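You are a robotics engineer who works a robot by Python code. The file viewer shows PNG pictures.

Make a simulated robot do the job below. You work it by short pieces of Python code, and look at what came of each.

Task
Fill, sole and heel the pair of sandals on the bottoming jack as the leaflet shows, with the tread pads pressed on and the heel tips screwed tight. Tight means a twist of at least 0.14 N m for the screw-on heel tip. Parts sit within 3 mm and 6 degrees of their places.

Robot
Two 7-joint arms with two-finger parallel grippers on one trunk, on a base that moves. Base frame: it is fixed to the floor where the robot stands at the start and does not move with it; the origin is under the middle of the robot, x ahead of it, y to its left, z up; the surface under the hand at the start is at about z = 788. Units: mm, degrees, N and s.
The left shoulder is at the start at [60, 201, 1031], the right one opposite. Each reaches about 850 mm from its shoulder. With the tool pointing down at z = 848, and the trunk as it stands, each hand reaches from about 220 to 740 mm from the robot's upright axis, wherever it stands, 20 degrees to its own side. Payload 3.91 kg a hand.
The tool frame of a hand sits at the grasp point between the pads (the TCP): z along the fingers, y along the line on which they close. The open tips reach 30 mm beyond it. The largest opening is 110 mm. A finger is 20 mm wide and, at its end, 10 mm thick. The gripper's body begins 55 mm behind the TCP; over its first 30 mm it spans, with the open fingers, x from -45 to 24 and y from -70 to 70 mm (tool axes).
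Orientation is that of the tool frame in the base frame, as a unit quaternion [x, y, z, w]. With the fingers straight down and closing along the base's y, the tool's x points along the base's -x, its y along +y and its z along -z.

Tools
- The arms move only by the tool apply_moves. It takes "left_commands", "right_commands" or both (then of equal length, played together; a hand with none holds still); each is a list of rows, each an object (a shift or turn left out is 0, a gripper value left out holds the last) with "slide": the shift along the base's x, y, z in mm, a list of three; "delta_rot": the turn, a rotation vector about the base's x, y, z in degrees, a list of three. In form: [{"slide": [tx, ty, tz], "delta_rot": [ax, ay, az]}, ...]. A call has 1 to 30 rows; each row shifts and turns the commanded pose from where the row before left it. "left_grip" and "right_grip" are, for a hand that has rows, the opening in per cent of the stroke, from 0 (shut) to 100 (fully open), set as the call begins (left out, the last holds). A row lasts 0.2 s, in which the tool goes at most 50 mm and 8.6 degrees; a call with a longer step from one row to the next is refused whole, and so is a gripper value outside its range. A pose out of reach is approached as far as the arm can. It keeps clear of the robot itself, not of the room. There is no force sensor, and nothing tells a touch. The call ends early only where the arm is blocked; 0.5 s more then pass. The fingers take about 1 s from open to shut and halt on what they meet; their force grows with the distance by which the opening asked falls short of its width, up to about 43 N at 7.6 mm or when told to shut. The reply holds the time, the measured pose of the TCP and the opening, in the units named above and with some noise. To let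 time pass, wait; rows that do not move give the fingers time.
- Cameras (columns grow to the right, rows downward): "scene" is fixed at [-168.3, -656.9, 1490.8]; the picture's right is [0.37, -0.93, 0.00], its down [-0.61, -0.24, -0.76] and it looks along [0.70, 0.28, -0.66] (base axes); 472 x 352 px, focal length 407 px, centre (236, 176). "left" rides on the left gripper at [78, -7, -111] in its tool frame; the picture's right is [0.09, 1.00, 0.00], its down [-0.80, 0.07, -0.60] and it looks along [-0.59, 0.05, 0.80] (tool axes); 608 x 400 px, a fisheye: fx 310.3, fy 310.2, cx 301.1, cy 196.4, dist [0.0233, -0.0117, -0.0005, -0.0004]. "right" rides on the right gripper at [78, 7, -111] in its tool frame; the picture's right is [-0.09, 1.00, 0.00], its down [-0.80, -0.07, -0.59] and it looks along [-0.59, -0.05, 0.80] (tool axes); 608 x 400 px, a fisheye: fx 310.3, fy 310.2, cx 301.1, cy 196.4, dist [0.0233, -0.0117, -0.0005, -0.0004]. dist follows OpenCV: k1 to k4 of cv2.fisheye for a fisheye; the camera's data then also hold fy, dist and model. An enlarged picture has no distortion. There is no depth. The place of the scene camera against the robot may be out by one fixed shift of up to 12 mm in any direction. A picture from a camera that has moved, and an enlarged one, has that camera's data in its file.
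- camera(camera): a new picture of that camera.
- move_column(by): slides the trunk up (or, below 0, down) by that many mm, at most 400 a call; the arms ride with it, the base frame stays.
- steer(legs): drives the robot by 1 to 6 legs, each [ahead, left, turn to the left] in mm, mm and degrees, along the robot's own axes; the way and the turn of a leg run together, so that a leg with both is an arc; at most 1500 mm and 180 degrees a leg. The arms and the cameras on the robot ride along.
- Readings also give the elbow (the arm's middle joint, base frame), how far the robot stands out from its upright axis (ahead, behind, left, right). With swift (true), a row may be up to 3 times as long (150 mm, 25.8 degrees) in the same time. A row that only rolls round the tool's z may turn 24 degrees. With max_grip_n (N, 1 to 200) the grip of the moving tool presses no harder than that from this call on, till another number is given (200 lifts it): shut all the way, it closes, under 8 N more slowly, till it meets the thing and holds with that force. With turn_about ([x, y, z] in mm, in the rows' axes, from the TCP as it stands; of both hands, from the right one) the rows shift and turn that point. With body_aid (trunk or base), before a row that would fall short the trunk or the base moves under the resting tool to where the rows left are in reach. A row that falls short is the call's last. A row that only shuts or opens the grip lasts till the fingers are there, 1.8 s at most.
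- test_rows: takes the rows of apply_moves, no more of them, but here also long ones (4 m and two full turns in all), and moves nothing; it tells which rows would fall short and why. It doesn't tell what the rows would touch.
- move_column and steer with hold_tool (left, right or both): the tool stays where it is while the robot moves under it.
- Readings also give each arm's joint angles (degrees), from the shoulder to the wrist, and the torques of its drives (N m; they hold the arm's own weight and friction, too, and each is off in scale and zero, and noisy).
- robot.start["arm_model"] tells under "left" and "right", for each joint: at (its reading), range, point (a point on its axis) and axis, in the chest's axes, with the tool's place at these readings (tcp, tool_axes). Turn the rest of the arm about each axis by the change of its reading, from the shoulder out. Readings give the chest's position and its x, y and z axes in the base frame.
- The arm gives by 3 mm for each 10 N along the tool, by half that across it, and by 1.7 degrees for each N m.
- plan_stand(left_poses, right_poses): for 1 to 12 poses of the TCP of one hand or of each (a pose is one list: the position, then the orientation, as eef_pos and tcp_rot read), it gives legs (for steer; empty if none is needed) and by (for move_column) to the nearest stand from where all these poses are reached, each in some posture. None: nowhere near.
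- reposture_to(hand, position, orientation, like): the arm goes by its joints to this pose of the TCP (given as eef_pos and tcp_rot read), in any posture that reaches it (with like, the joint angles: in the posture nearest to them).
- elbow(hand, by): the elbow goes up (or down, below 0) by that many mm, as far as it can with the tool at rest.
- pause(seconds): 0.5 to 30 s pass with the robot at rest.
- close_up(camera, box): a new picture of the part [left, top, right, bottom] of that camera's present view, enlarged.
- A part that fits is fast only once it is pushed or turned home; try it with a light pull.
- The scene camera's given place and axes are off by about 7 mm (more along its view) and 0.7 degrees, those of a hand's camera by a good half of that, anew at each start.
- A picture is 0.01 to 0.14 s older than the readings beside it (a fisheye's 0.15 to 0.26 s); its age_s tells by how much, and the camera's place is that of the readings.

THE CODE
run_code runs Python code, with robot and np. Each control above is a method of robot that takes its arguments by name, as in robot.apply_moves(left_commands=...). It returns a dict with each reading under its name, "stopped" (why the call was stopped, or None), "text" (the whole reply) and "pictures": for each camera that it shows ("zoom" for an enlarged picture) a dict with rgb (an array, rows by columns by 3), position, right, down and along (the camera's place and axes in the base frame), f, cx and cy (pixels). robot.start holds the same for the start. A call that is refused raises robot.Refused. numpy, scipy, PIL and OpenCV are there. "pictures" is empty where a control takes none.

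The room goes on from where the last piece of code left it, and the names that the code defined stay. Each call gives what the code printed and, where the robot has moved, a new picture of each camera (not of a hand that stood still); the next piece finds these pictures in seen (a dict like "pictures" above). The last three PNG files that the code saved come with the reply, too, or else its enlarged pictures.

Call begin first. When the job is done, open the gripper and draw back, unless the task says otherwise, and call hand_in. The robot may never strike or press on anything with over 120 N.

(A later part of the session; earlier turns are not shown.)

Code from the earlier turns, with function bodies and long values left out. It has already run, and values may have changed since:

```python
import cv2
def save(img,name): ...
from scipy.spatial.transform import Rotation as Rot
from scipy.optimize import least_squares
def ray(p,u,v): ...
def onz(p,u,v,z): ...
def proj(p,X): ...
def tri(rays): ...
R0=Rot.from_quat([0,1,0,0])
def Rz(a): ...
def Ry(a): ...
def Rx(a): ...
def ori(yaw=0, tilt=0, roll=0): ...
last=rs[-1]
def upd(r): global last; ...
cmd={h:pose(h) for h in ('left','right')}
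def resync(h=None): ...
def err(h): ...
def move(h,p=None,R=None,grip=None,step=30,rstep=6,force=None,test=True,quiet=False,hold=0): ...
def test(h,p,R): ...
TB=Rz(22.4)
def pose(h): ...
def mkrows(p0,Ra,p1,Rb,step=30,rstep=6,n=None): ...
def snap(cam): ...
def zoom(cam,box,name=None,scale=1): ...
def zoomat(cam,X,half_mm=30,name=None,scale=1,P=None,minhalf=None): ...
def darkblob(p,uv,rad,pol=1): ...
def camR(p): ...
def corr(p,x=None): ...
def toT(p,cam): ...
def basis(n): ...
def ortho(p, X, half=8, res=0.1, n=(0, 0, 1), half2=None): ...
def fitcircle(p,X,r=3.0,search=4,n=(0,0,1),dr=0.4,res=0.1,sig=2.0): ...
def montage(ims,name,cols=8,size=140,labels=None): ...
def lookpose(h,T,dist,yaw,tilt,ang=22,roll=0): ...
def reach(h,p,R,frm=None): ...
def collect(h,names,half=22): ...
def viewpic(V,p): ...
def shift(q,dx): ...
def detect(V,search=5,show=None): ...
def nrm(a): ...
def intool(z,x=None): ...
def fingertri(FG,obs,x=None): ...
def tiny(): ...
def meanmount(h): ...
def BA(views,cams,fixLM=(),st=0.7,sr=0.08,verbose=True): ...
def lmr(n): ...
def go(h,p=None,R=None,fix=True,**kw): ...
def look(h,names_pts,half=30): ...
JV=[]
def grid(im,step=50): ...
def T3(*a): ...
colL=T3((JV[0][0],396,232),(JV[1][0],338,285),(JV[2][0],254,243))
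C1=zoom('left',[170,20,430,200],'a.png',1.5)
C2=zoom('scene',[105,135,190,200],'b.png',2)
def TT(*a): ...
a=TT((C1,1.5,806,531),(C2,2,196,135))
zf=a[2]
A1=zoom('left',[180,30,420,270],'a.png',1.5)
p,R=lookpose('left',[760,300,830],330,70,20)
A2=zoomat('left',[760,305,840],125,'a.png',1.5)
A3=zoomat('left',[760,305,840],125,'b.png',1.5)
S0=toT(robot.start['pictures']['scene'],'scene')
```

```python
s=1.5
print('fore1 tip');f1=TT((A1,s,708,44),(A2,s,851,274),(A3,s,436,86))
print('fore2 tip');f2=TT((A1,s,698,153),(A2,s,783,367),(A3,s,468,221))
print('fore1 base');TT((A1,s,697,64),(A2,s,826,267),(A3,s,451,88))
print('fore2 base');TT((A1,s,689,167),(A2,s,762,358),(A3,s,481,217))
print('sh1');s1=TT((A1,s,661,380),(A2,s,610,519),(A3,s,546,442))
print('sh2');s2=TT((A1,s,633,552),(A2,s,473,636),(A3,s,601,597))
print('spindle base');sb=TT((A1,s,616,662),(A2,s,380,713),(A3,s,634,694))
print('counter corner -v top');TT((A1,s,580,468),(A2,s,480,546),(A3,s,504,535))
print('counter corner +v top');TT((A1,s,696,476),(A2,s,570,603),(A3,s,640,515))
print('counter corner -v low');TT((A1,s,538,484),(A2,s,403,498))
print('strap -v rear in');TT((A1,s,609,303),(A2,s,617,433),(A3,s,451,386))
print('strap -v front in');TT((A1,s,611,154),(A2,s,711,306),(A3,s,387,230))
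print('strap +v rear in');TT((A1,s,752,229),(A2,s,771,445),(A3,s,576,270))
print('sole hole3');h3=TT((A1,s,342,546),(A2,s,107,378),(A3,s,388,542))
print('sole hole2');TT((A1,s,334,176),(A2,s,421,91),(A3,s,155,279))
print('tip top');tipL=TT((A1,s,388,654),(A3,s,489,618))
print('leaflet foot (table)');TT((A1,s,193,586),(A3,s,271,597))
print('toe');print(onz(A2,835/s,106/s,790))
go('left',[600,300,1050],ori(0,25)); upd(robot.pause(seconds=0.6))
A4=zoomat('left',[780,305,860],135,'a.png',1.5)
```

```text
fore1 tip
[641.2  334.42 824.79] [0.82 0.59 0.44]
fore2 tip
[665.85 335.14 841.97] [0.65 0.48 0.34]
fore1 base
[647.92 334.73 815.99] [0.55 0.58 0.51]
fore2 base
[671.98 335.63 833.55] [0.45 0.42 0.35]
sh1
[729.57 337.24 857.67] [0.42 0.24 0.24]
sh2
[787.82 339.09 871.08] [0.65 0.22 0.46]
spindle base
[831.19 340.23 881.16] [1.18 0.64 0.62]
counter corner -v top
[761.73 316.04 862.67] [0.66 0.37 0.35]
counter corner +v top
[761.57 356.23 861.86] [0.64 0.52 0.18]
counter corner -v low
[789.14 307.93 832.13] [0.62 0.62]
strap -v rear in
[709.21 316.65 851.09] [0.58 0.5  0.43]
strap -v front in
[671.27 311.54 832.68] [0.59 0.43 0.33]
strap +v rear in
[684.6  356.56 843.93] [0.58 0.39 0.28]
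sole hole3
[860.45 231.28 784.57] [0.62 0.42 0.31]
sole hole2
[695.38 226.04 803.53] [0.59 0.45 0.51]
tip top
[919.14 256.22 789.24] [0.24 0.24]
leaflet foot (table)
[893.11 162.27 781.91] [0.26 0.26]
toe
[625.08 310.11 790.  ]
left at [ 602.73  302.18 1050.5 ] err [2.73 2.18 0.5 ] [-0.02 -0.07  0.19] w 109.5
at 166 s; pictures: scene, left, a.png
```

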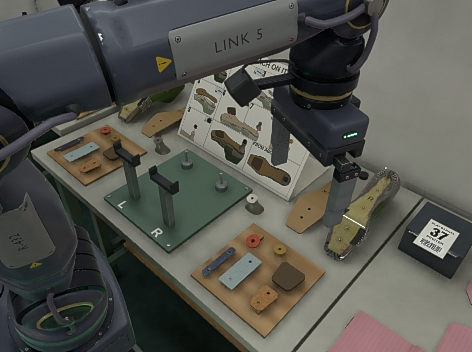

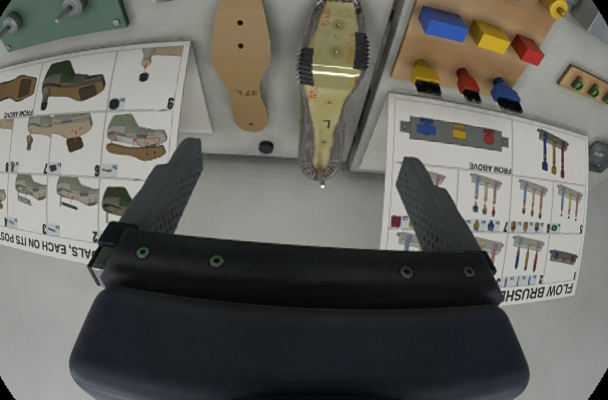

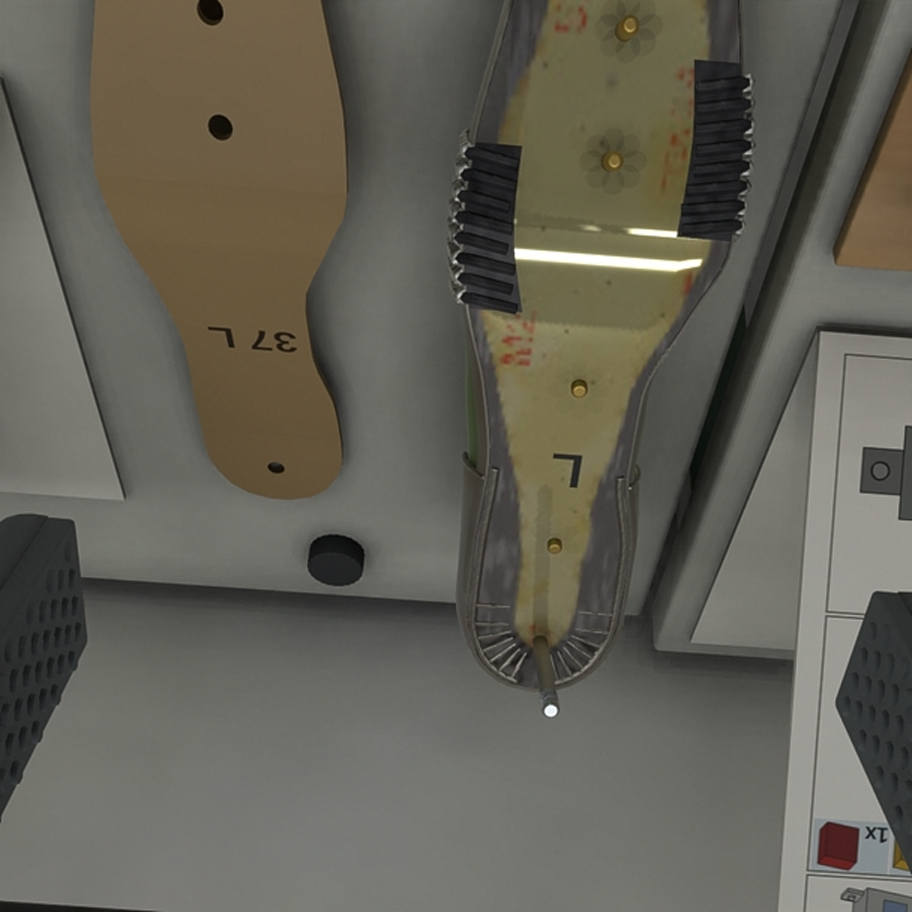

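```python
print('spindle tip'); st=TT((A1,s,652,685),(A4,s,551,710))
print('sb');sb=TT((A1,s,616,662),(A2,s,380,713),(A3,s,634,694),(A4,s,540,641))
f1=TT((A1,s,708,44),(A2,s,851,274),(A3,s,436,86),(A4,s,630,25))
f2=TT((A1,s,698,153),(A2,s,783,367),(A3,s,468,221),(A4,s,614,161))
s1=TT((A1,s,661,380),(A2,s,610,519),(A3,s,546,442),(A4,s,580,389))
s2=TT((A1,s,633,552),(A2,s,473,636),(A3,s,601,597),(A4,s,555,547))
d=st-sb; print(d,np.linalg.norm(d),np.degrees(np.arctan2(-d[0],d[2])))
yawL=np.degrees(np.arctan2(*(s2-f1)[[1,0]])); print('yaw',yawL)
RL0=Rz(yawL)*Ry(-35)
for n,X in dict(f1=f1,f2=f2,s1=s1,s2=s2,sb=sb,st=st,cc1=[761.73,316.04,862.67],cc2=[761.57,356.23,861.86],cl=[789.14,307.93,832.13],strap=[709.21,316.65,851.09],f1b=[647.92,334.73,815.99]).items():
    print(n,RL0.inv().apply(np.array(X)-sb))
go('right',[620,-400,1060],ori(0,10)); upd(robot.pause(seconds=0.6))
B1=zoom('right',[160,0,400,240],'a.png',1.5)
B2=zoom('scene',[300,155,410,270],'b.png',2)
```

```text
spindle tip
[797.18 339.93 928.9 ] [0.6 0.6]
sb
[831.12 340.23 880.75] [1.29 0.6  0.75 1.07]
[641.14 334.37 824.68] [0.86 0.51 0.51 0.35]
[665.78 335.08 841.85] [0.7  0.39 0.43 0.41]
[729.5  337.24 857.45] [0.51 0.16 0.34 0.55]
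[787.77 339.04 870.91] [0.8  0.05 0.36 0.52]
[-33.94  -0.3   48.15] 58.91384301638392 35.17625413226791
yaw 1.8242657597796545
f1 [-187.86    0.19   63.1 ]
f2 [-157.82    0.11   63.02]
s1 [-96.64   0.24  39.23]
s2 [-41.17   0.19  16.82]
sb [0. 0. 0.]
st [-0.17  0.78 58.91]
cc1 [-67.81 -21.97  25.42]
cc2 [-67.36  18.2   24.11]
cl [-63.1  -30.95 -15.17]
strap [-117.44  -19.69   46.03]
f1b [-187.28    0.33   52.08]
right at [ 620.02 -400.01 1059.4 ] err [ 0.02 -0.01 -0.6 ] [-0.16  0.15  0.06] w 110.1
at 168 s; pictures: scene, right, a.png, b.png
```

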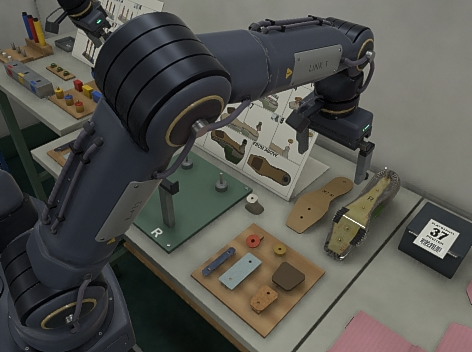

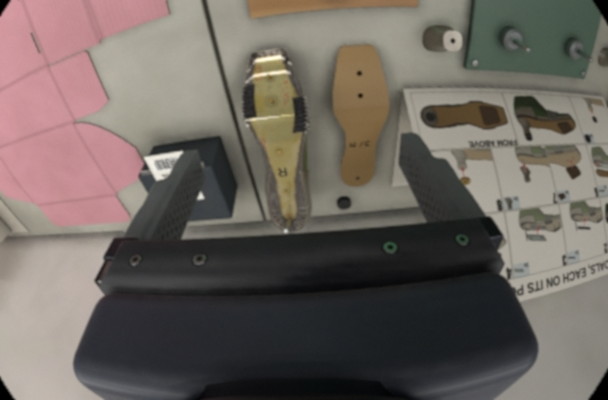

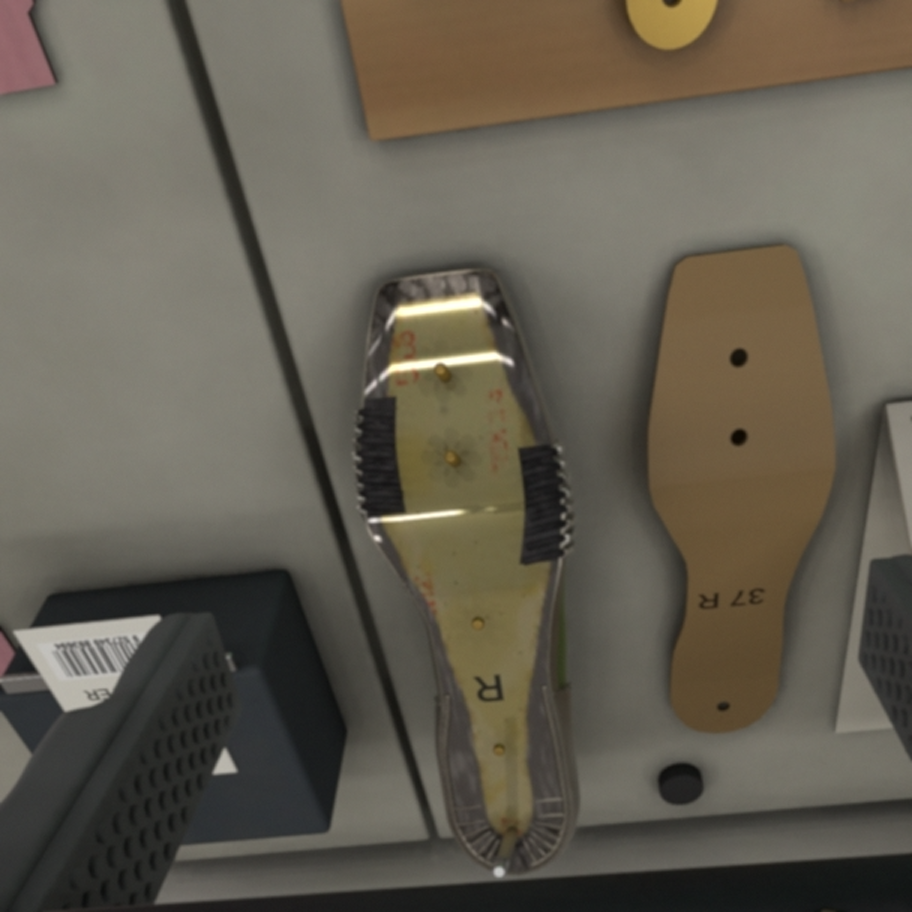

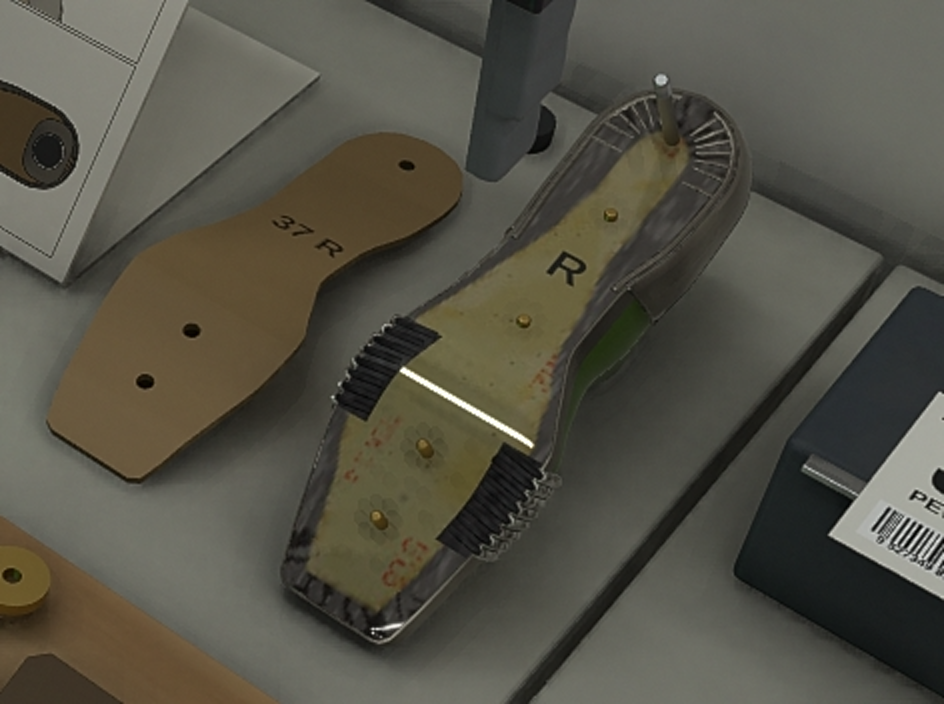

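```python
print('neighbour leaflet corner');TT((A3,s,851,286),(A2,s,720,531),(A1,s,852,373),(A4,s,820,331))
print('counter +v low');X=TT((A3,s,692,484),(A4,s,637,466)); print(RL0.inv().apply(X-sb))
print('R last'); 
Rf1=TT((B1,s,440,371),(B2,2,376,516));Rf2=TT((B1,s,450,458),(B2,2,422,444));Rs1=TT((B1,s,477,624),(B2,2,523,319));Rs2=TT((B1,s,499,749),(B2,2,610,213));Rst=TT((B1,s,499,872),(B2,2,661,79))
print('R sole h3');Rh3=TT((B1,s,723,706),(B2,2,406,165))
MODEL=dict(f1=np.array([-187.8,0,63.]),f2=np.array([-157.8,0,63.]),s1=np.array([-96.7,0,39.25]),s2=np.array([-41.1,0,16.8]),st=np.array([0,0,58.9]))
sbL=sb.copy()
Rg=RL0*R0; pg=sbL+RL0.apply([-58,-1.5,0]); print(pg)
pre=pg-Rg.apply([0,0,85])
print(reach('left',pre,Rg),reach('left',pg,Rg))
go('right',[430,-400,1150],ori(0,0))
go('left',pre,Rg,grip=80); upd(robot.pause(seconds=0.6))
Z=zoom('left',[180,20,420,260],'a.png',1.5)
```

```text
neighbour leaflet corner
[745.04 422.05 802.84] [0.69 0.31 0.89 0.06]
counter +v low
[784.9  367.45 834.28] [0.61 0.61]
[-63.79  28.67 -12.06]
R last
[ 666.26 -437.36  823.03] [0.69 0.69]
[ 690.27 -436.58  841.02] [0.64 0.64]
[ 753.07 -434.7   857.6 ] [0.47 0.47]
[ 811.47 -432.64  870.36] [0.05 0.05]
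[ 819.33 -432.62  930.19] [0.36 0.36]
R sole h3
[ 875.66 -321.06  785.37] [0.16 0.16]
[783.68 337.22 847.48]
(True, 'every row is in reach') (True, 'every row is in reach')
right at [ 429.91 -398.54 1145.6 ] err [-0.09  1.46 -4.4 ] [-0.2  -0.16  0.25] w 110.1
left at [732.76 332.31 917.7 ] err [-2.2  -3.36  0.59] [-0.22 -0.07 -0.16] w 87.6
at 173 s; pictures: scene, right, left, a.png
```

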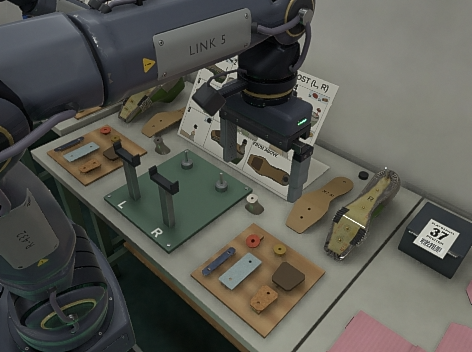

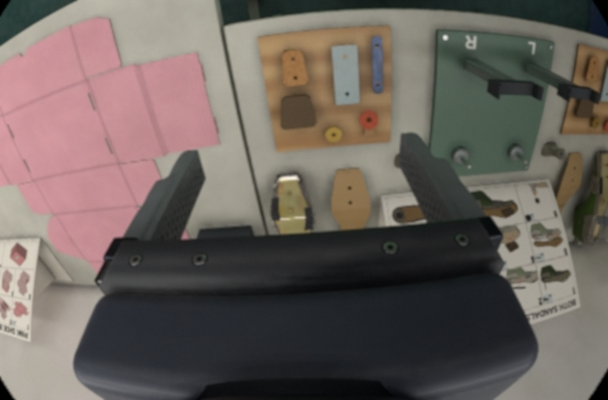

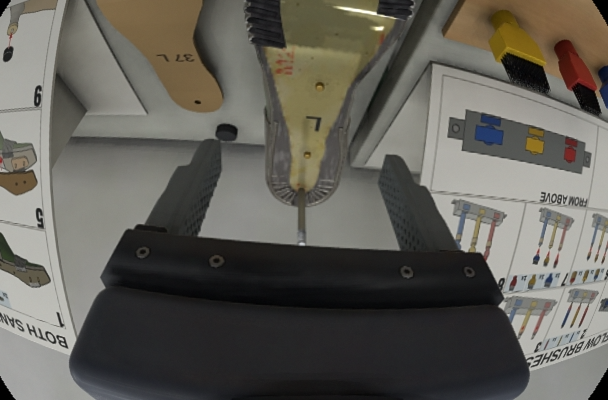

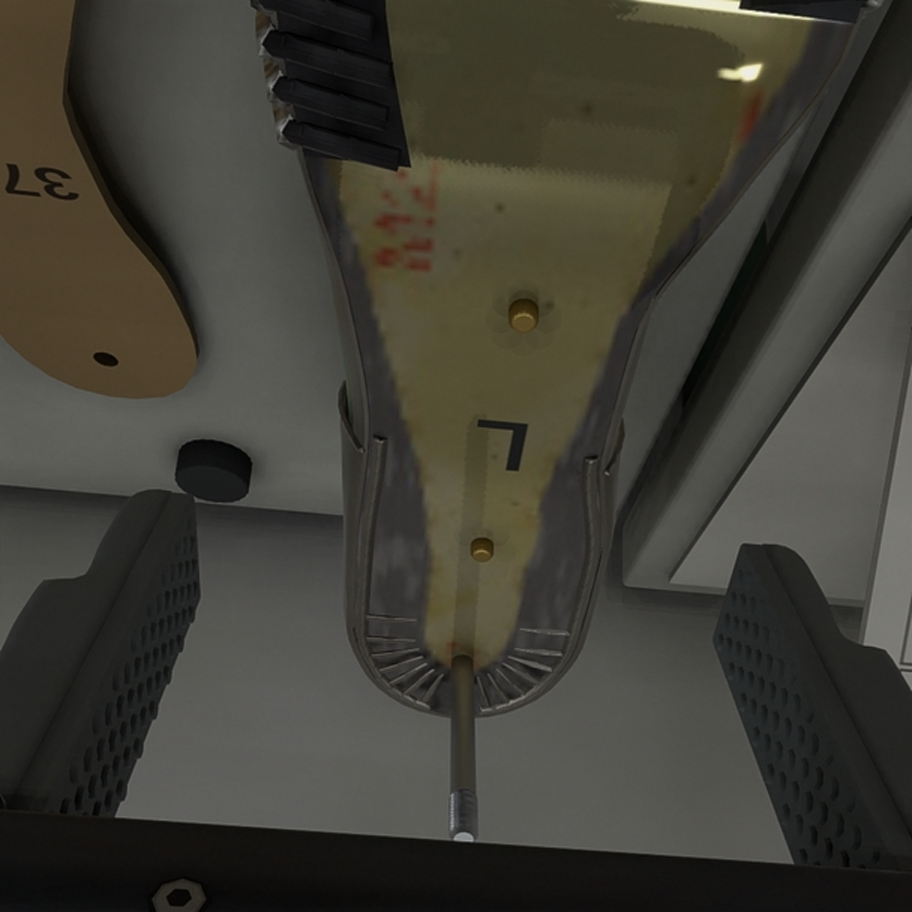

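```python
def settle(h,p,R=None,tol=1.0,n=3,**kw):
    # correct by the readings; keeps cmd = target afterwards
    R=cmd[h][1] if R is None else R; p=np.asarray(p,float)
    for i in range(n):
        pm,Rm=pose(h); e=p-pm; er=(R*Rm.inv()).as_rotvec(degrees=True)
        if np.linalg.norm(e)<tol and np.linalg.norm(er)<0.4: break
        move(h,cmd[h][0]+0.7*e,Rot.from_rotvec(0.6*er,degrees=True)*cmd[h][1],quiet=True,**kw)
    cmd[h]=(p,R); print(h,'settled',pose(h)[0],'err',*err(h))
def go(h,p=None,R=None,tol=1.5,n=2,**kw):
    p=cmd[h][0] if p is None else np.asarray(p,float); R=cmd[h][1] if R is None else R
    r=move(h,p,R,quiet=True,**kw); settle(h,p,R,tol,n); return r
for k,(u,v) in dict(s1=(523,320),s2=(482,552),st=(463,837)).items(): print(k,proj(Z,sbL+RL0.apply(MODEL[k]))*1.5,(u,v))
settle('left',pre,Rg)
go('left',pg,Rg,step=12)
Z=zoom('left',[150,0,450,300],'a.png',1.5)
print(last['left_joint torques'])
```

```text
s1 [521.33 319.76] (523, 320)
s2 [480.26 553.49] (482, 552)
st [461.26 832.35] (463, 837)
left settled [734.24 336.05 917.  ] err [-0.71  0.38 -0.11] [-0.11 -0.05 -0.12]
left settled [783.77 336.35 847.1 ] err [ 0.08 -0.87 -0.38] [-0.11 -0.05 -0.12]
[-6.34, -18.18, 1.58, -5.23, 0.05, -0.81, 0.19]
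at 177 s; pictures: scene, left, a.png
```

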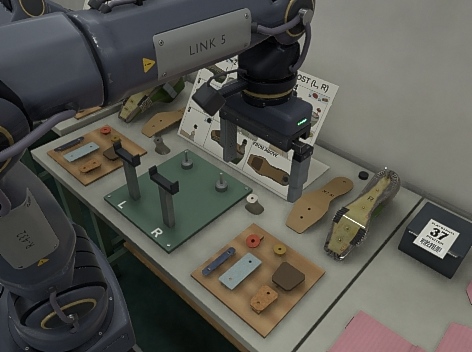

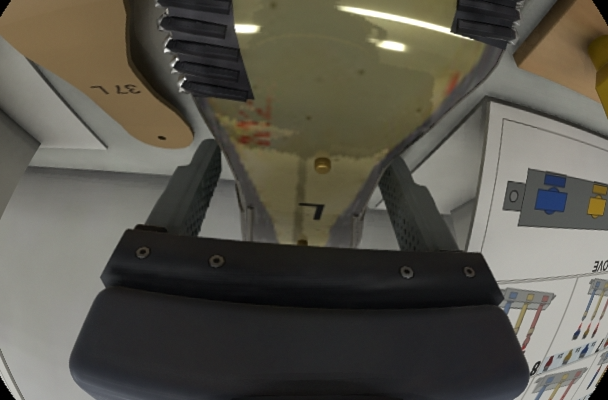

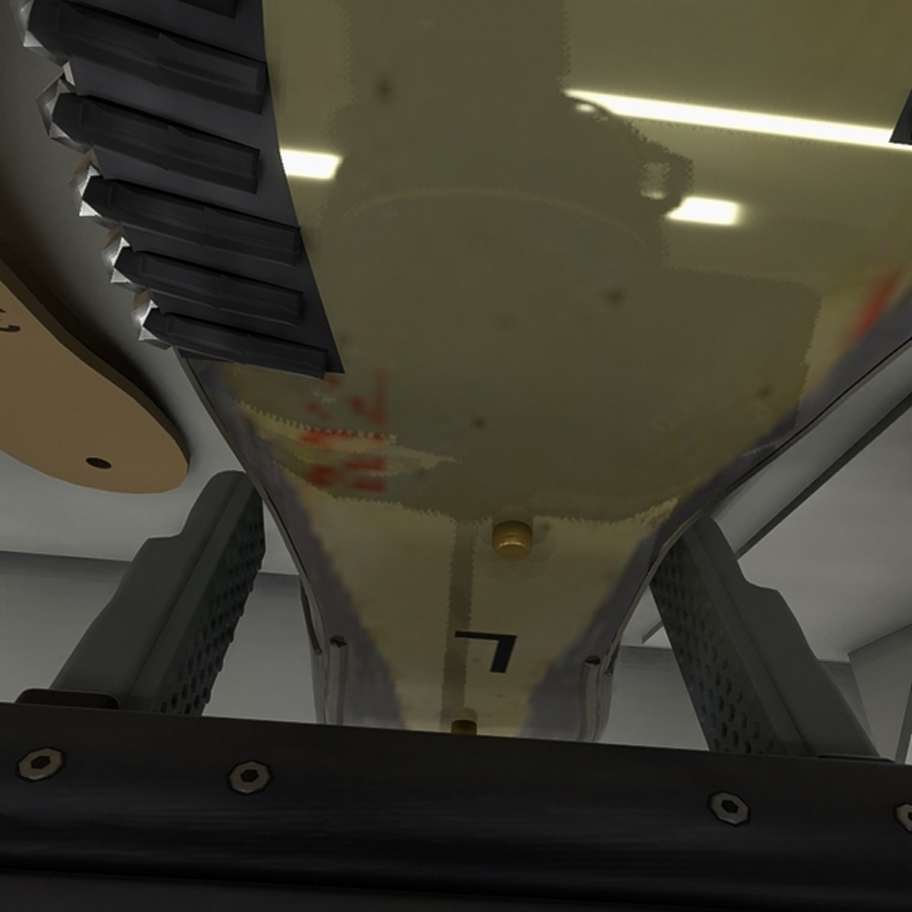

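```python
def grip(h,g,force=None,hold=0):
    kw={h+'_commands':[{'slide':[0,0,0]}]*(1+hold),h+'_grip':g}
    if force is not None: kw['max_grip_n']=force
    r=upd(robot.apply_moves(**kw)); print(h,'grip ->',last[h+'_gripper_width'],r['stopped'],'err',*err(h)); return r
grip('left',0,force=200,hold=2)
Z0=zoom('left',[150,0,450,300])
move('left',pg+[-5,0,25],step=6)
upd(robot.pause(seconds=1.0))
Z1=zoom('left',[150,0,450,300])
save(np.hstack([Z0['rgb'],Z1['rgb']]),'a.png')
print(last['left_joint torques'],last['left_gripper_width'])
```

```text
left grip -> 58.1 None err [ 0.3  -0.89 -0.48] [0.05 0.28 0.33]
left at [779.55 335.04 873.6 ] err [ 0.86 -2.18  1.12] [0.19 0.16 0.35] w 58.3
[-7.03, -21.33, 2.47, -7.07, 0.14, -1.33, 0.15] 58.3
at 181 s; pictures: scene, left, a.png
```

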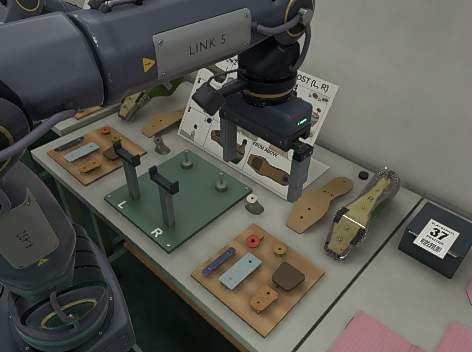

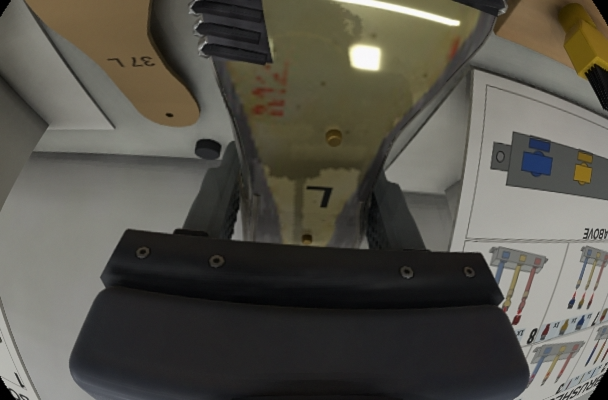

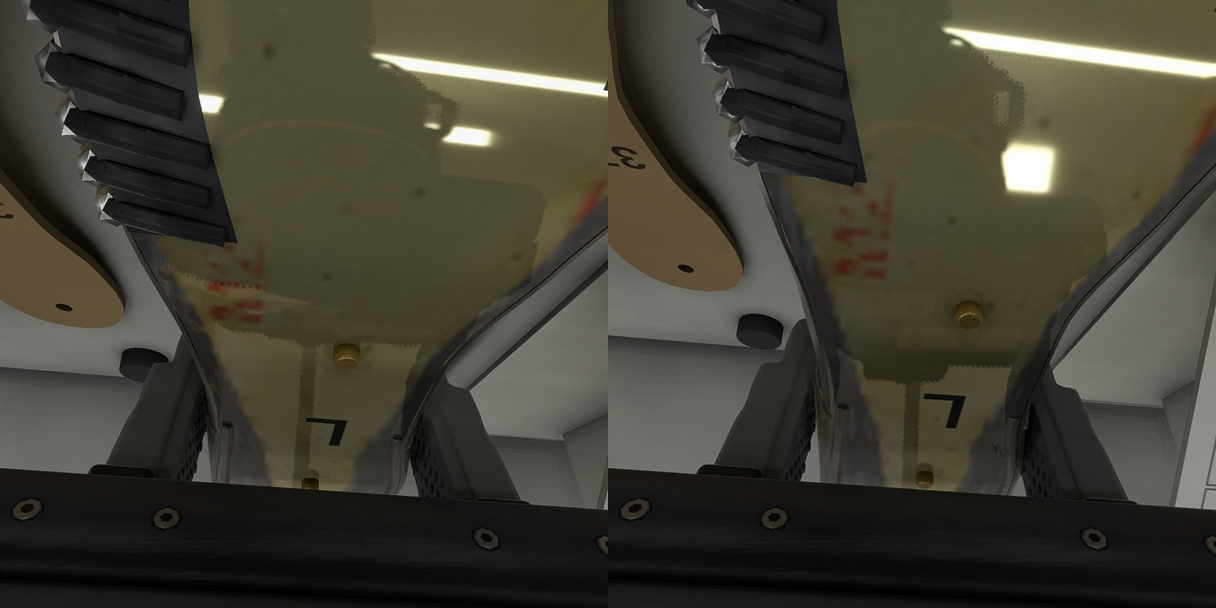

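```python
PARK_R=(np.array([560,-470,1130.]),ori(0,0))
go('right',[600,-420,1000],ori(0,0))
Zs=zoom('scene',[105,45,205,125],'a.png',2)
```

```text
right settled [ 598.79 -419.9  1000.3 ] err [-1.21  0.1   0.3 ] [-0.2  -0.16  0.14]
at 183 s; pictures: scene, right, a.png
```

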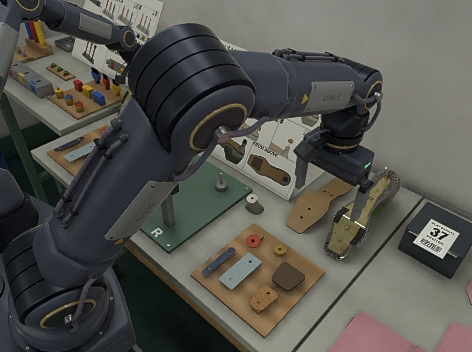

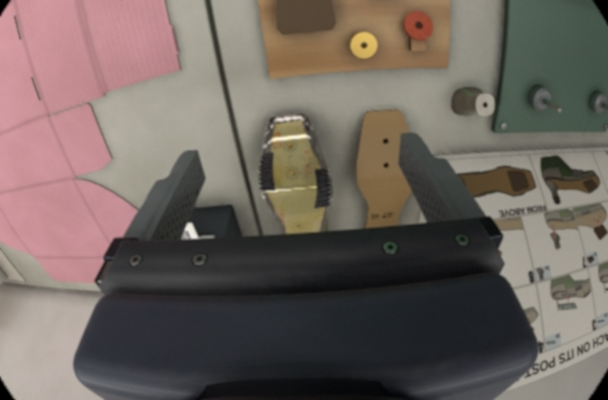

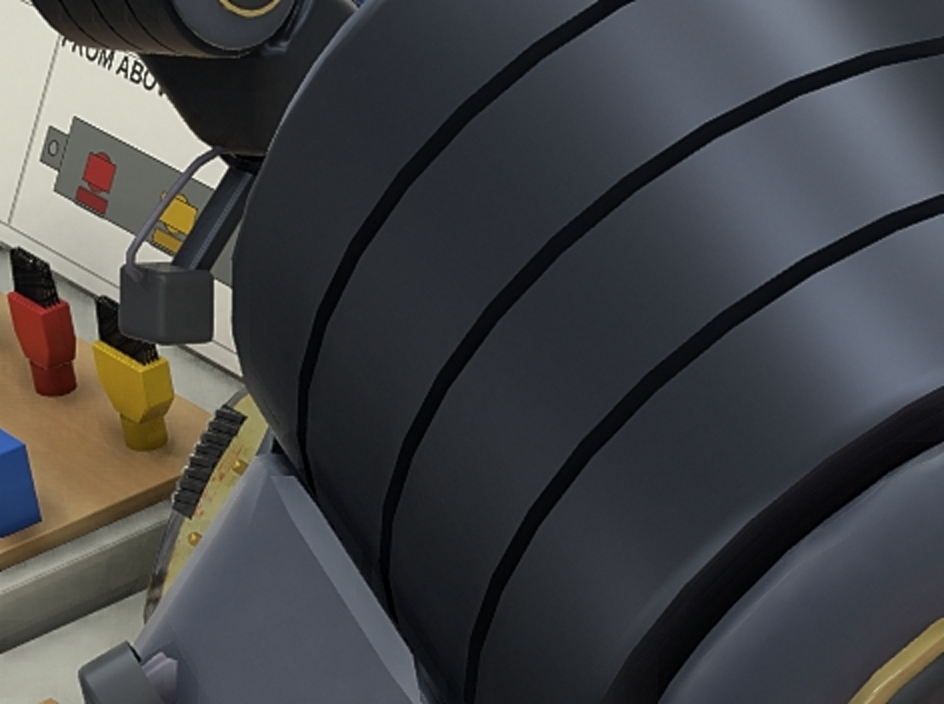

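```python
def onplane(p,u,v,X0,n):
    o,d=ray(p,u,v); n=np.asarray(n,float); return o+d*((np.asarray(X0)-o)@n)/(d@n)
nL=RL0.apply([0,1,0])
a=onplane(Zs,192/2,535/2,sbL,nL); b=onplane(Zs,236/2,463/2,sbL,nL); print(a,b,f1,f2)
def fitpose(obs,X0,Rin,model,prior=None):
    # obs: list of (picture,name,u,v); returns origin, rotation
    def res(x):
        R=Rot.from_rotvec(x[3:],degrees=True)*Rin; out=[]
        for p,n,u,v in obs:
            X=X0+x[:3]+R.apply(model[n]); o,d=ray(p,u,v); e=np.cross(X-o,d); out+=list(e/0.2)
        pr=prior if prior is not None else np.array([30,30,30,20,20,20.])
        return np.concatenate([out,x/pr])
    o=least_squares(res,np.zeros(6)); x=o.x
    print('fit shift',x[:3],'rot',x[3:],'res',np.round(np.linalg.norm(o.fun[:-6].reshape(-1,3),axis=1)*0.2,2))
    return X0+x[:3],Rot.from_rotvec(x[3:],degrees=True)*Rin
MODEL['strap']=np.array([-117.44,-19.69,46.03]); MODEL['cc1']=np.array([-67.81,-21.97,25.42]);MODEL['cc2']=np.array([-67.36,18.2,24.11])
X,R=fitpose([(Zs,'f1',96,267.5),(Zs,'f2',118,231.5),(Z1,'s1',968-608,317),(Z1,'s2',925-608,480),(Z1,'strap',866-608,184),(Z1,'cc1',844-608,407),(Z1,'cc2',1014-608,419)],sbL,RL0,MODEL)
print(X,R.as_euler('ZYX',degrees=True))
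# pivot
pt,Rt=pose('left')
A=Rg.inv()*RL0; a0=Rg.inv().apply(sbL-pg); B=Rt.inv()*R; b0=Rt.inv().apply(X-pt)
M=(A.as_matrix()-B.as_matrix())[np.ix_([0,2],[0,2])]; print('pivot in last frame',np.linalg.solve(M,(b0-a0)[[0,2]]))
```

```text
[637.58 334.07 834.45] [659.84 334.78 853.91] [641.14 334.37 824.68] [665.78 335.08 841.85]
fit shift [-8.8  -0.61 26.74] rot [-0.31 -5.87 -1.3 ] res [0.29 0.21 0.12 0.31 0.21 0.34 0.13]
[822.32 339.62 907.49] [  0.87 -40.86  -0.57]
pivot in last frame [-34.65 -26.88]
at 183 s; pictures: none, as the robot has not moved
```

```python
upd(robot.pause(seconds=3.0))
Z2=zoom('left',[150,0,450,300])
def track(pa,pb,u,v,r=20,s=60):
    a=cv2.cvtColor(pa['rgb'],cv2.COLOR_RGB2GRAY).astype(np.float32); b=cv2.cvtColor(pb['rgb'],cv2.COLOR_RGB2GRAY).astype(np.float32)
    u,v=int(round(u)),int(round(v)); t=a[v-r:v+r+1,u-r:u+r+1]
    x0,y0=max(0,u-r-s),max(0,v-r-s); w=b[y0:v+r+s+1,x0:u+r+s+1]
    m=cv2.matchTemplate(w,t,cv2.TM_CCOEFF_NORMED); iy,ix=np.unravel_index(m.argmax(),m.shape)
    def sub(l,c,rr): return 0.5*(l-rr)/(l-2*c+rr)
    dx=sub(*m[iy,ix-1:ix+2]) if 0<ix<m.shape[1]-1 else 0; dy=sub(*m[iy-1:iy+2,ix]) if 0<iy<m.shape[0]-1 else 0
    return np.array([x0+ix+dx+r-u,y0+iy+dy+r-v]),float(m.max())
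print(track(Z1,Z2,360,317),track(Z1,Z2,250,175),track(Z0,Z1,346,355))
tiny()
```

```text
(array([-0.09, -0.35]), 0.9481003880500793) (array([ 0.12, -0.74]), 0.9922813177108765) (array([ 15.08, -43.67]), 0.5883827805519104)
at 186 s; pictures: scene, t.png
```

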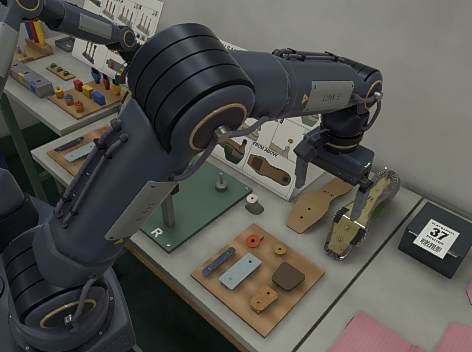

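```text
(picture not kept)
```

```python
move('left',pg+[0,0,0.5],step=4)
grip('left',80,hold=2)
go('left',pg-Rg.apply([0,0,60])+RL0.apply([-21,0,0]),Rg,step=15)
upd(robot.pause(seconds=0.6))
Z=zoom('left',[180,20,420,260],'a.png',1.5)
for k in ('s1','s2','st','strap','cc1','cc2'): print(k,proj(Z,sbL+RL0.apply(MODEL[k]))*1.5)
```

```text
left at [783.66 337.39 848.6 ] err [-0.02  0.17  0.62] [0.19 0.68 0.4 ] w 58.1
left grip -> 87.8 None err [ 0.52 -0.37 -1.38] [ 0.09 -0.08  0.43]
left settled [732.16 334.55 885.3 ] err [ 0.06 -1.03  0.72] [ 0.02 -0.14 -0.08]
s1 [491.01 503.14]
s2 [455.11 703.4 ]
st [ 434.23 1006.83]
strap [362.04 369.63]
cc1 [346.17 604.79]
cc2 [569.38 621.48]
at 192 s; pictures: scene, left, a.png
```

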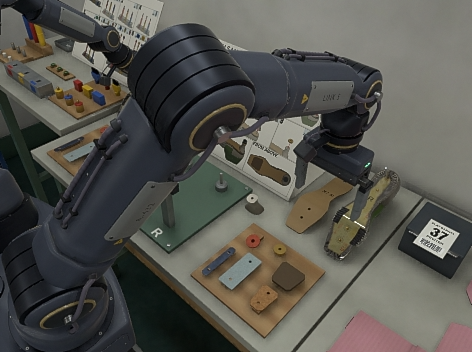

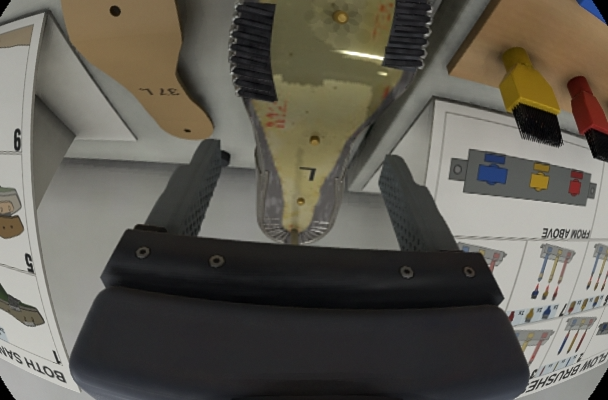

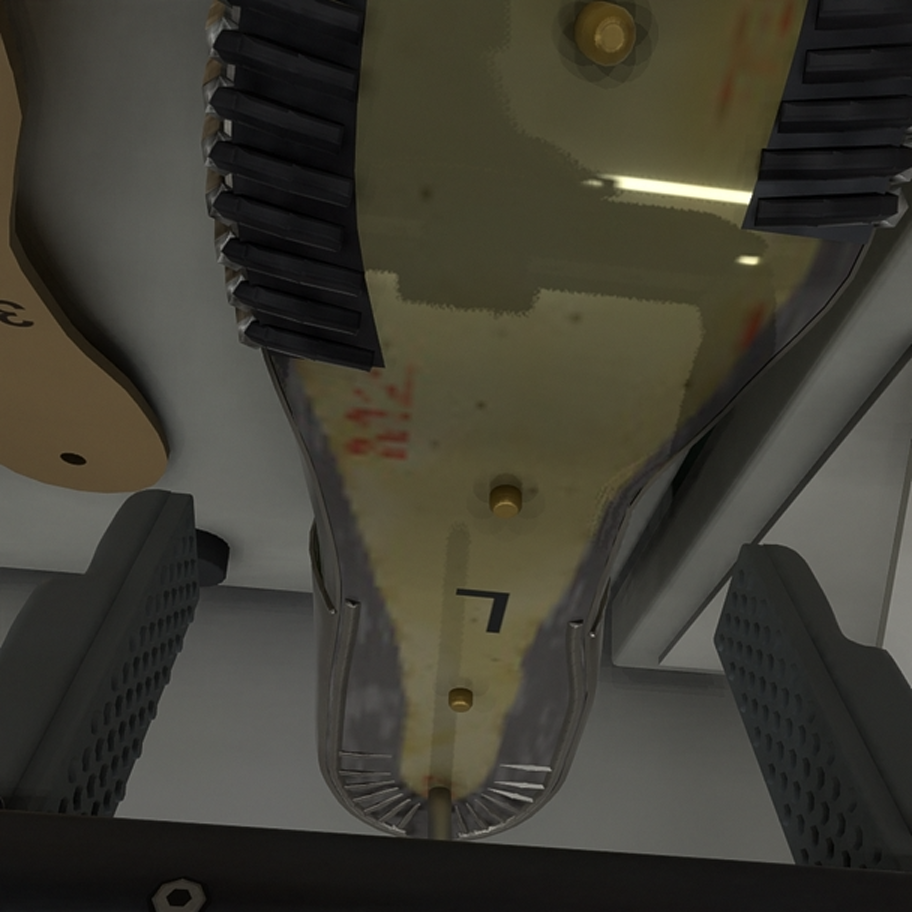

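```python
obs=[(Z,k,u/1.5,v/1.5) for k,(u,v) in dict(f2=(610,37),s1=(506,507),s2=(460,704),strap=(384,368),cc1=(353,602),cc2=(576,623)).items()]
sbL2,RL2=fitpose(obs,sbL,RL0,MODEL,prior=np.array([5,5,1,1,1,5.]))
pg=sbL2+RL2.apply([-80,-1.5,0]); Rg=RL2*R0; print(pg,RL2.as_euler('ZYX',degrees=True))
go('left',pg-Rg.apply([0,0,40]),Rg,step=12)
go('left',pg,Rg,step=10)
grip('left',0,force=200,hold=2)
Z0=zoom('left',[150,0,450,300])
move('left',pg+[-5,0,25],step=5)
upd(robot.pause(seconds=1.5))
Z1=zoom('left',[150,0,450,300])
save(np.hstack([Z0['rgb'],Z1['rgb']]),'a.png')
print(last['left_joint torques'],last['left_gripper_width'])
```

```text
fit shift [ 0.13 -0.15 -0.12] rot [ 0.64  0.05 -1.15] res [0.15 0.39 0.2  0.24 0.34 0.19]
[765.72 338.32 834.77] [  0.23 -34.97   0.78]
left settled [743.08 337.43 867.  ] err [ 0.29 -0.26 -0.54] [0.11 0.16 0.1 ]
left settled [766.83 338.34 834.1 ] err [ 1.11  0.02 -0.67] [ 0.06  0.01 -0.06]
left grip -> 60.0 None err [ 0.82 -0.31  0.23] [0.11 0.16 0.1 ]
left at [761.34 338.79 861.  ] err [0.63 0.47 1.23] [ 0.01  0.25 -0.05] w 60.0
[-6.76, -21.1, 2.73, -6.77, 0.12, -1.38, 0.15] 60.0
at 199 s; pictures: scene, left, a.png
```

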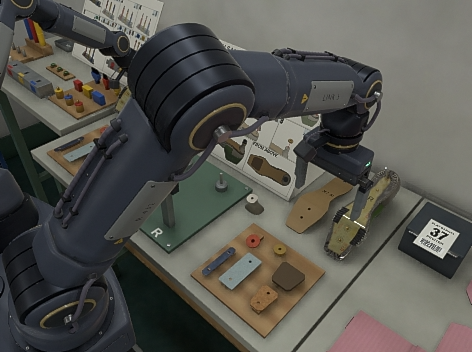

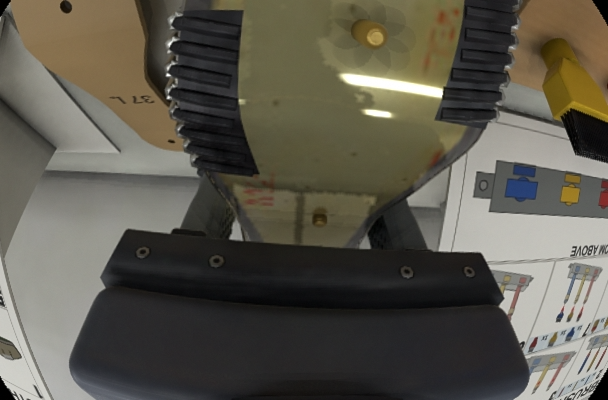

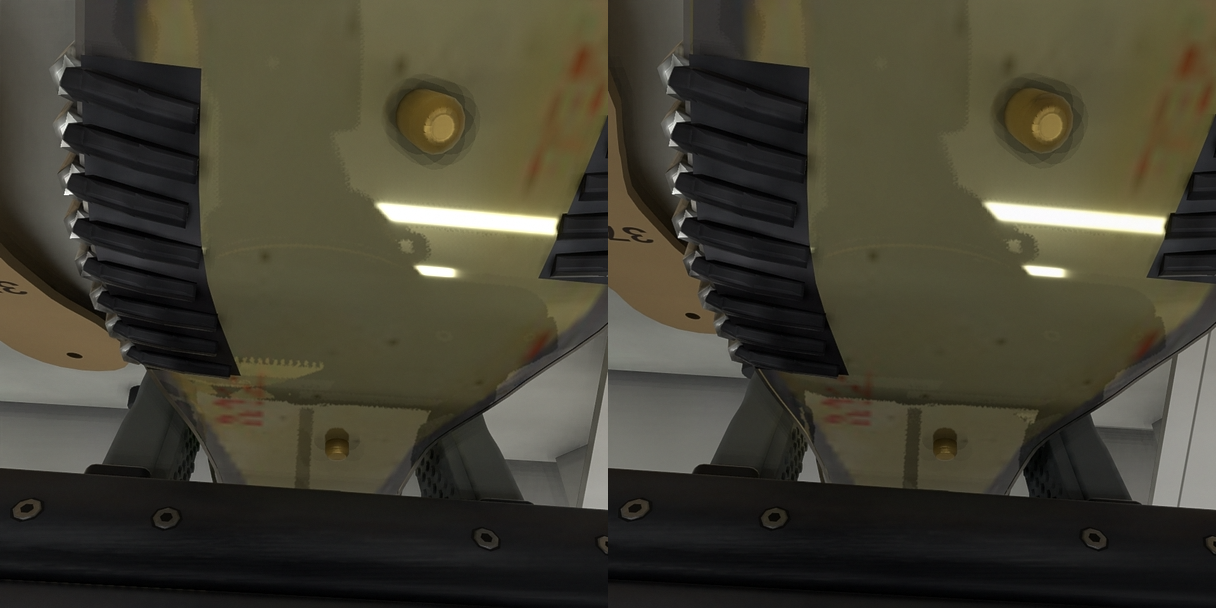

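```python
move('left',[720,338,960],step=15)
move('left',[600,260,1100],ori(1.8,0),step=20,rstep=3)
upd(robot.pause(seconds=1.0))
Z2=zoom('left',[150,0,450,300]); print(track(Z1,Z2,438,127,30),track(Z1,Z2,337,447))
pl,Rl=np.array([540,90,1180.]),Rx(-65)*ori(0,0)
pr,Rr=np.array([510,-230,1090.]),ori(60,90)
print(reach('left',pl,Rl)); print(reach('right',pr,Rr))
tiny()
```

```text
left at [720.84 338.64 960.2 ] err [0.84 0.64 0.2 ] [0.08 0.27 0.09] w 60.0
left at [ 603.49  259.12 1101.2 ] err [ 3.49 -0.88  1.2 ] [ 0.06  0.25 -0.02] w 60.0
(array([-14.86,  46.01]), 0.4507518708705902) (array([-0.18,  0.21]), 0.6823648810386658)
(True, 'every row is in reach')
(True, 'every row is in reach')
at 204 s; pictures: scene, left, t.png
```

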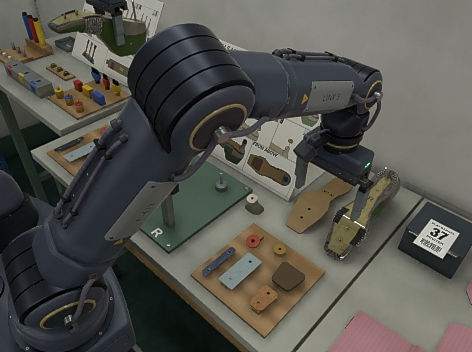

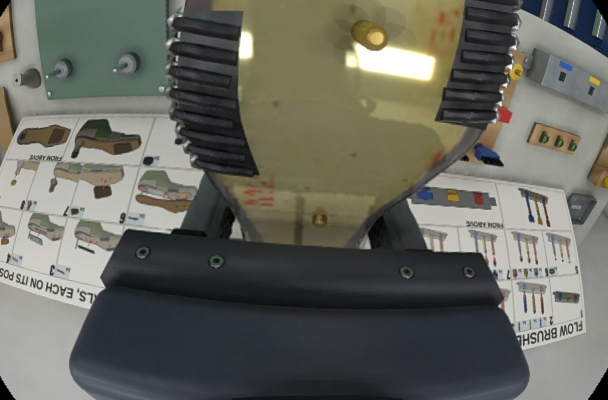

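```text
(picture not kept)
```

```python
bl=onz(S0,178,134,783); br=onz(S0,285,202,783); nj=Rz(1.8).apply([0,1,0])
print(bl,br,onplane(S0,213,36,bl,nj),onplane(S0,339,85,br,nj))
go('right',[560,-380,1100],ori(0,0))
go('right',pr,Rr)
print(last['right_joint angles'],TB.apply(last['right_elbow']))
move('left',[570,200,1170],ori(0,0),step=20)
move('left',pl,Rl,step=15,rstep=3)
upd(robot.pause(seconds=1.0))
```

```text
[706.01 158.71 783.  ] [ 706.91 -258.35  783.  ] [ 862.93  163.64 1041.18] [ 871.54 -253.18 1042.4 ]
right settled [ 559.64 -380.01 1099.8 ] err [-0.36 -0.01 -0.2 ] [0.2  0.16 0.03]
right settled [ 511.34 -229.24 1089.3 ] err [ 1.34  0.76 -0.7 ] [-0.14 -0.34  0.04]
[16.3, 9.7, -6.9, 128.7, 85.6, 72.4, -147.0] [ 216.62 -404.58 1341.1 ]
left at [ 571.    197.82 1171.  ] err [ 1.   -2.18  1.  ] [0.11 0.02 0.03] w 60.0
left at [ 542.53   90.03 1182.3 ] err [2.53 0.03 2.3 ] [ 0.17  0.38 -0.25] w 60.0
at 218 s; pictures: scene, right, left
```

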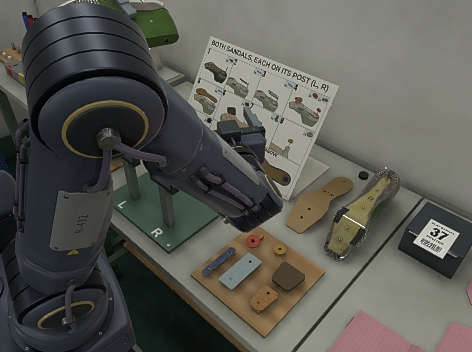

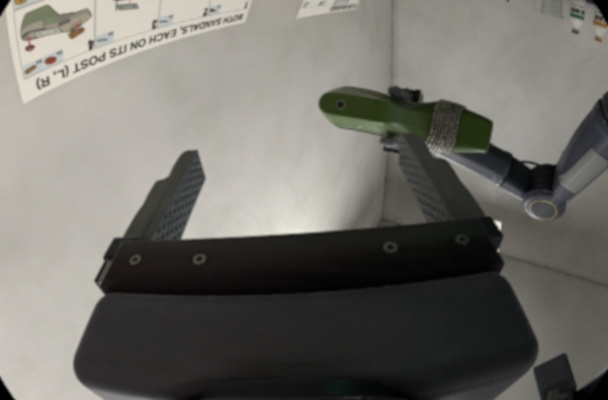

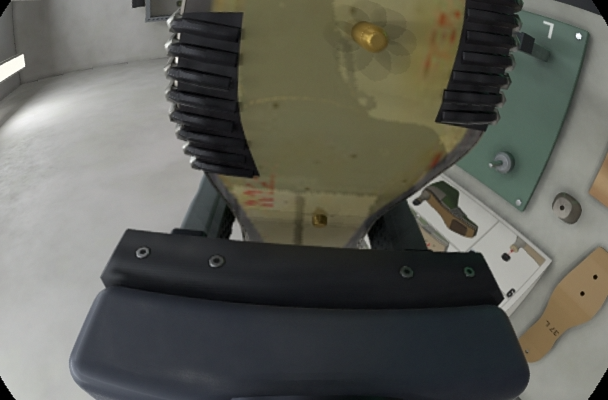

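```python
U=[]
def shotU():
    upd(robot.pause(seconds=0.8)); ps=pose('left'); Pl=snap('left')
    z=zoomat('right',ps[0]+ps[1].apply([-60,0,87]),35); zz=zoomat('right',ps[0]+ps[1].apply([20,0,20]),125)
    U.append((z,zz,ps,Pl))
shotU()
move('left',[540,20,1200],Rx(-25)*ori(0,0),step=15,rstep=3); shotU()
move('left',[540,20,1170],Rx(0)*ori(0,0),step=15,rstep=3); shotU()
for i,nm in enumerate('abc'): save(np.hstack([U[i][0]['rgb'],U[i][1]['rgb']]),nm+'.png')
```

```text
left at [ 541.2    19.51 1203.1 ] err [ 1.2  -0.49  3.1 ] [ 0.17 -0.04  0.2 ] w 60.0
left at [ 542.46   20.13 1170.4 ] err [2.46 0.13 0.4 ] [0.32 0.18 0.14] w 60.0
at 226 s; pictures: scene, right, left, a.png, b.png, c.png
```

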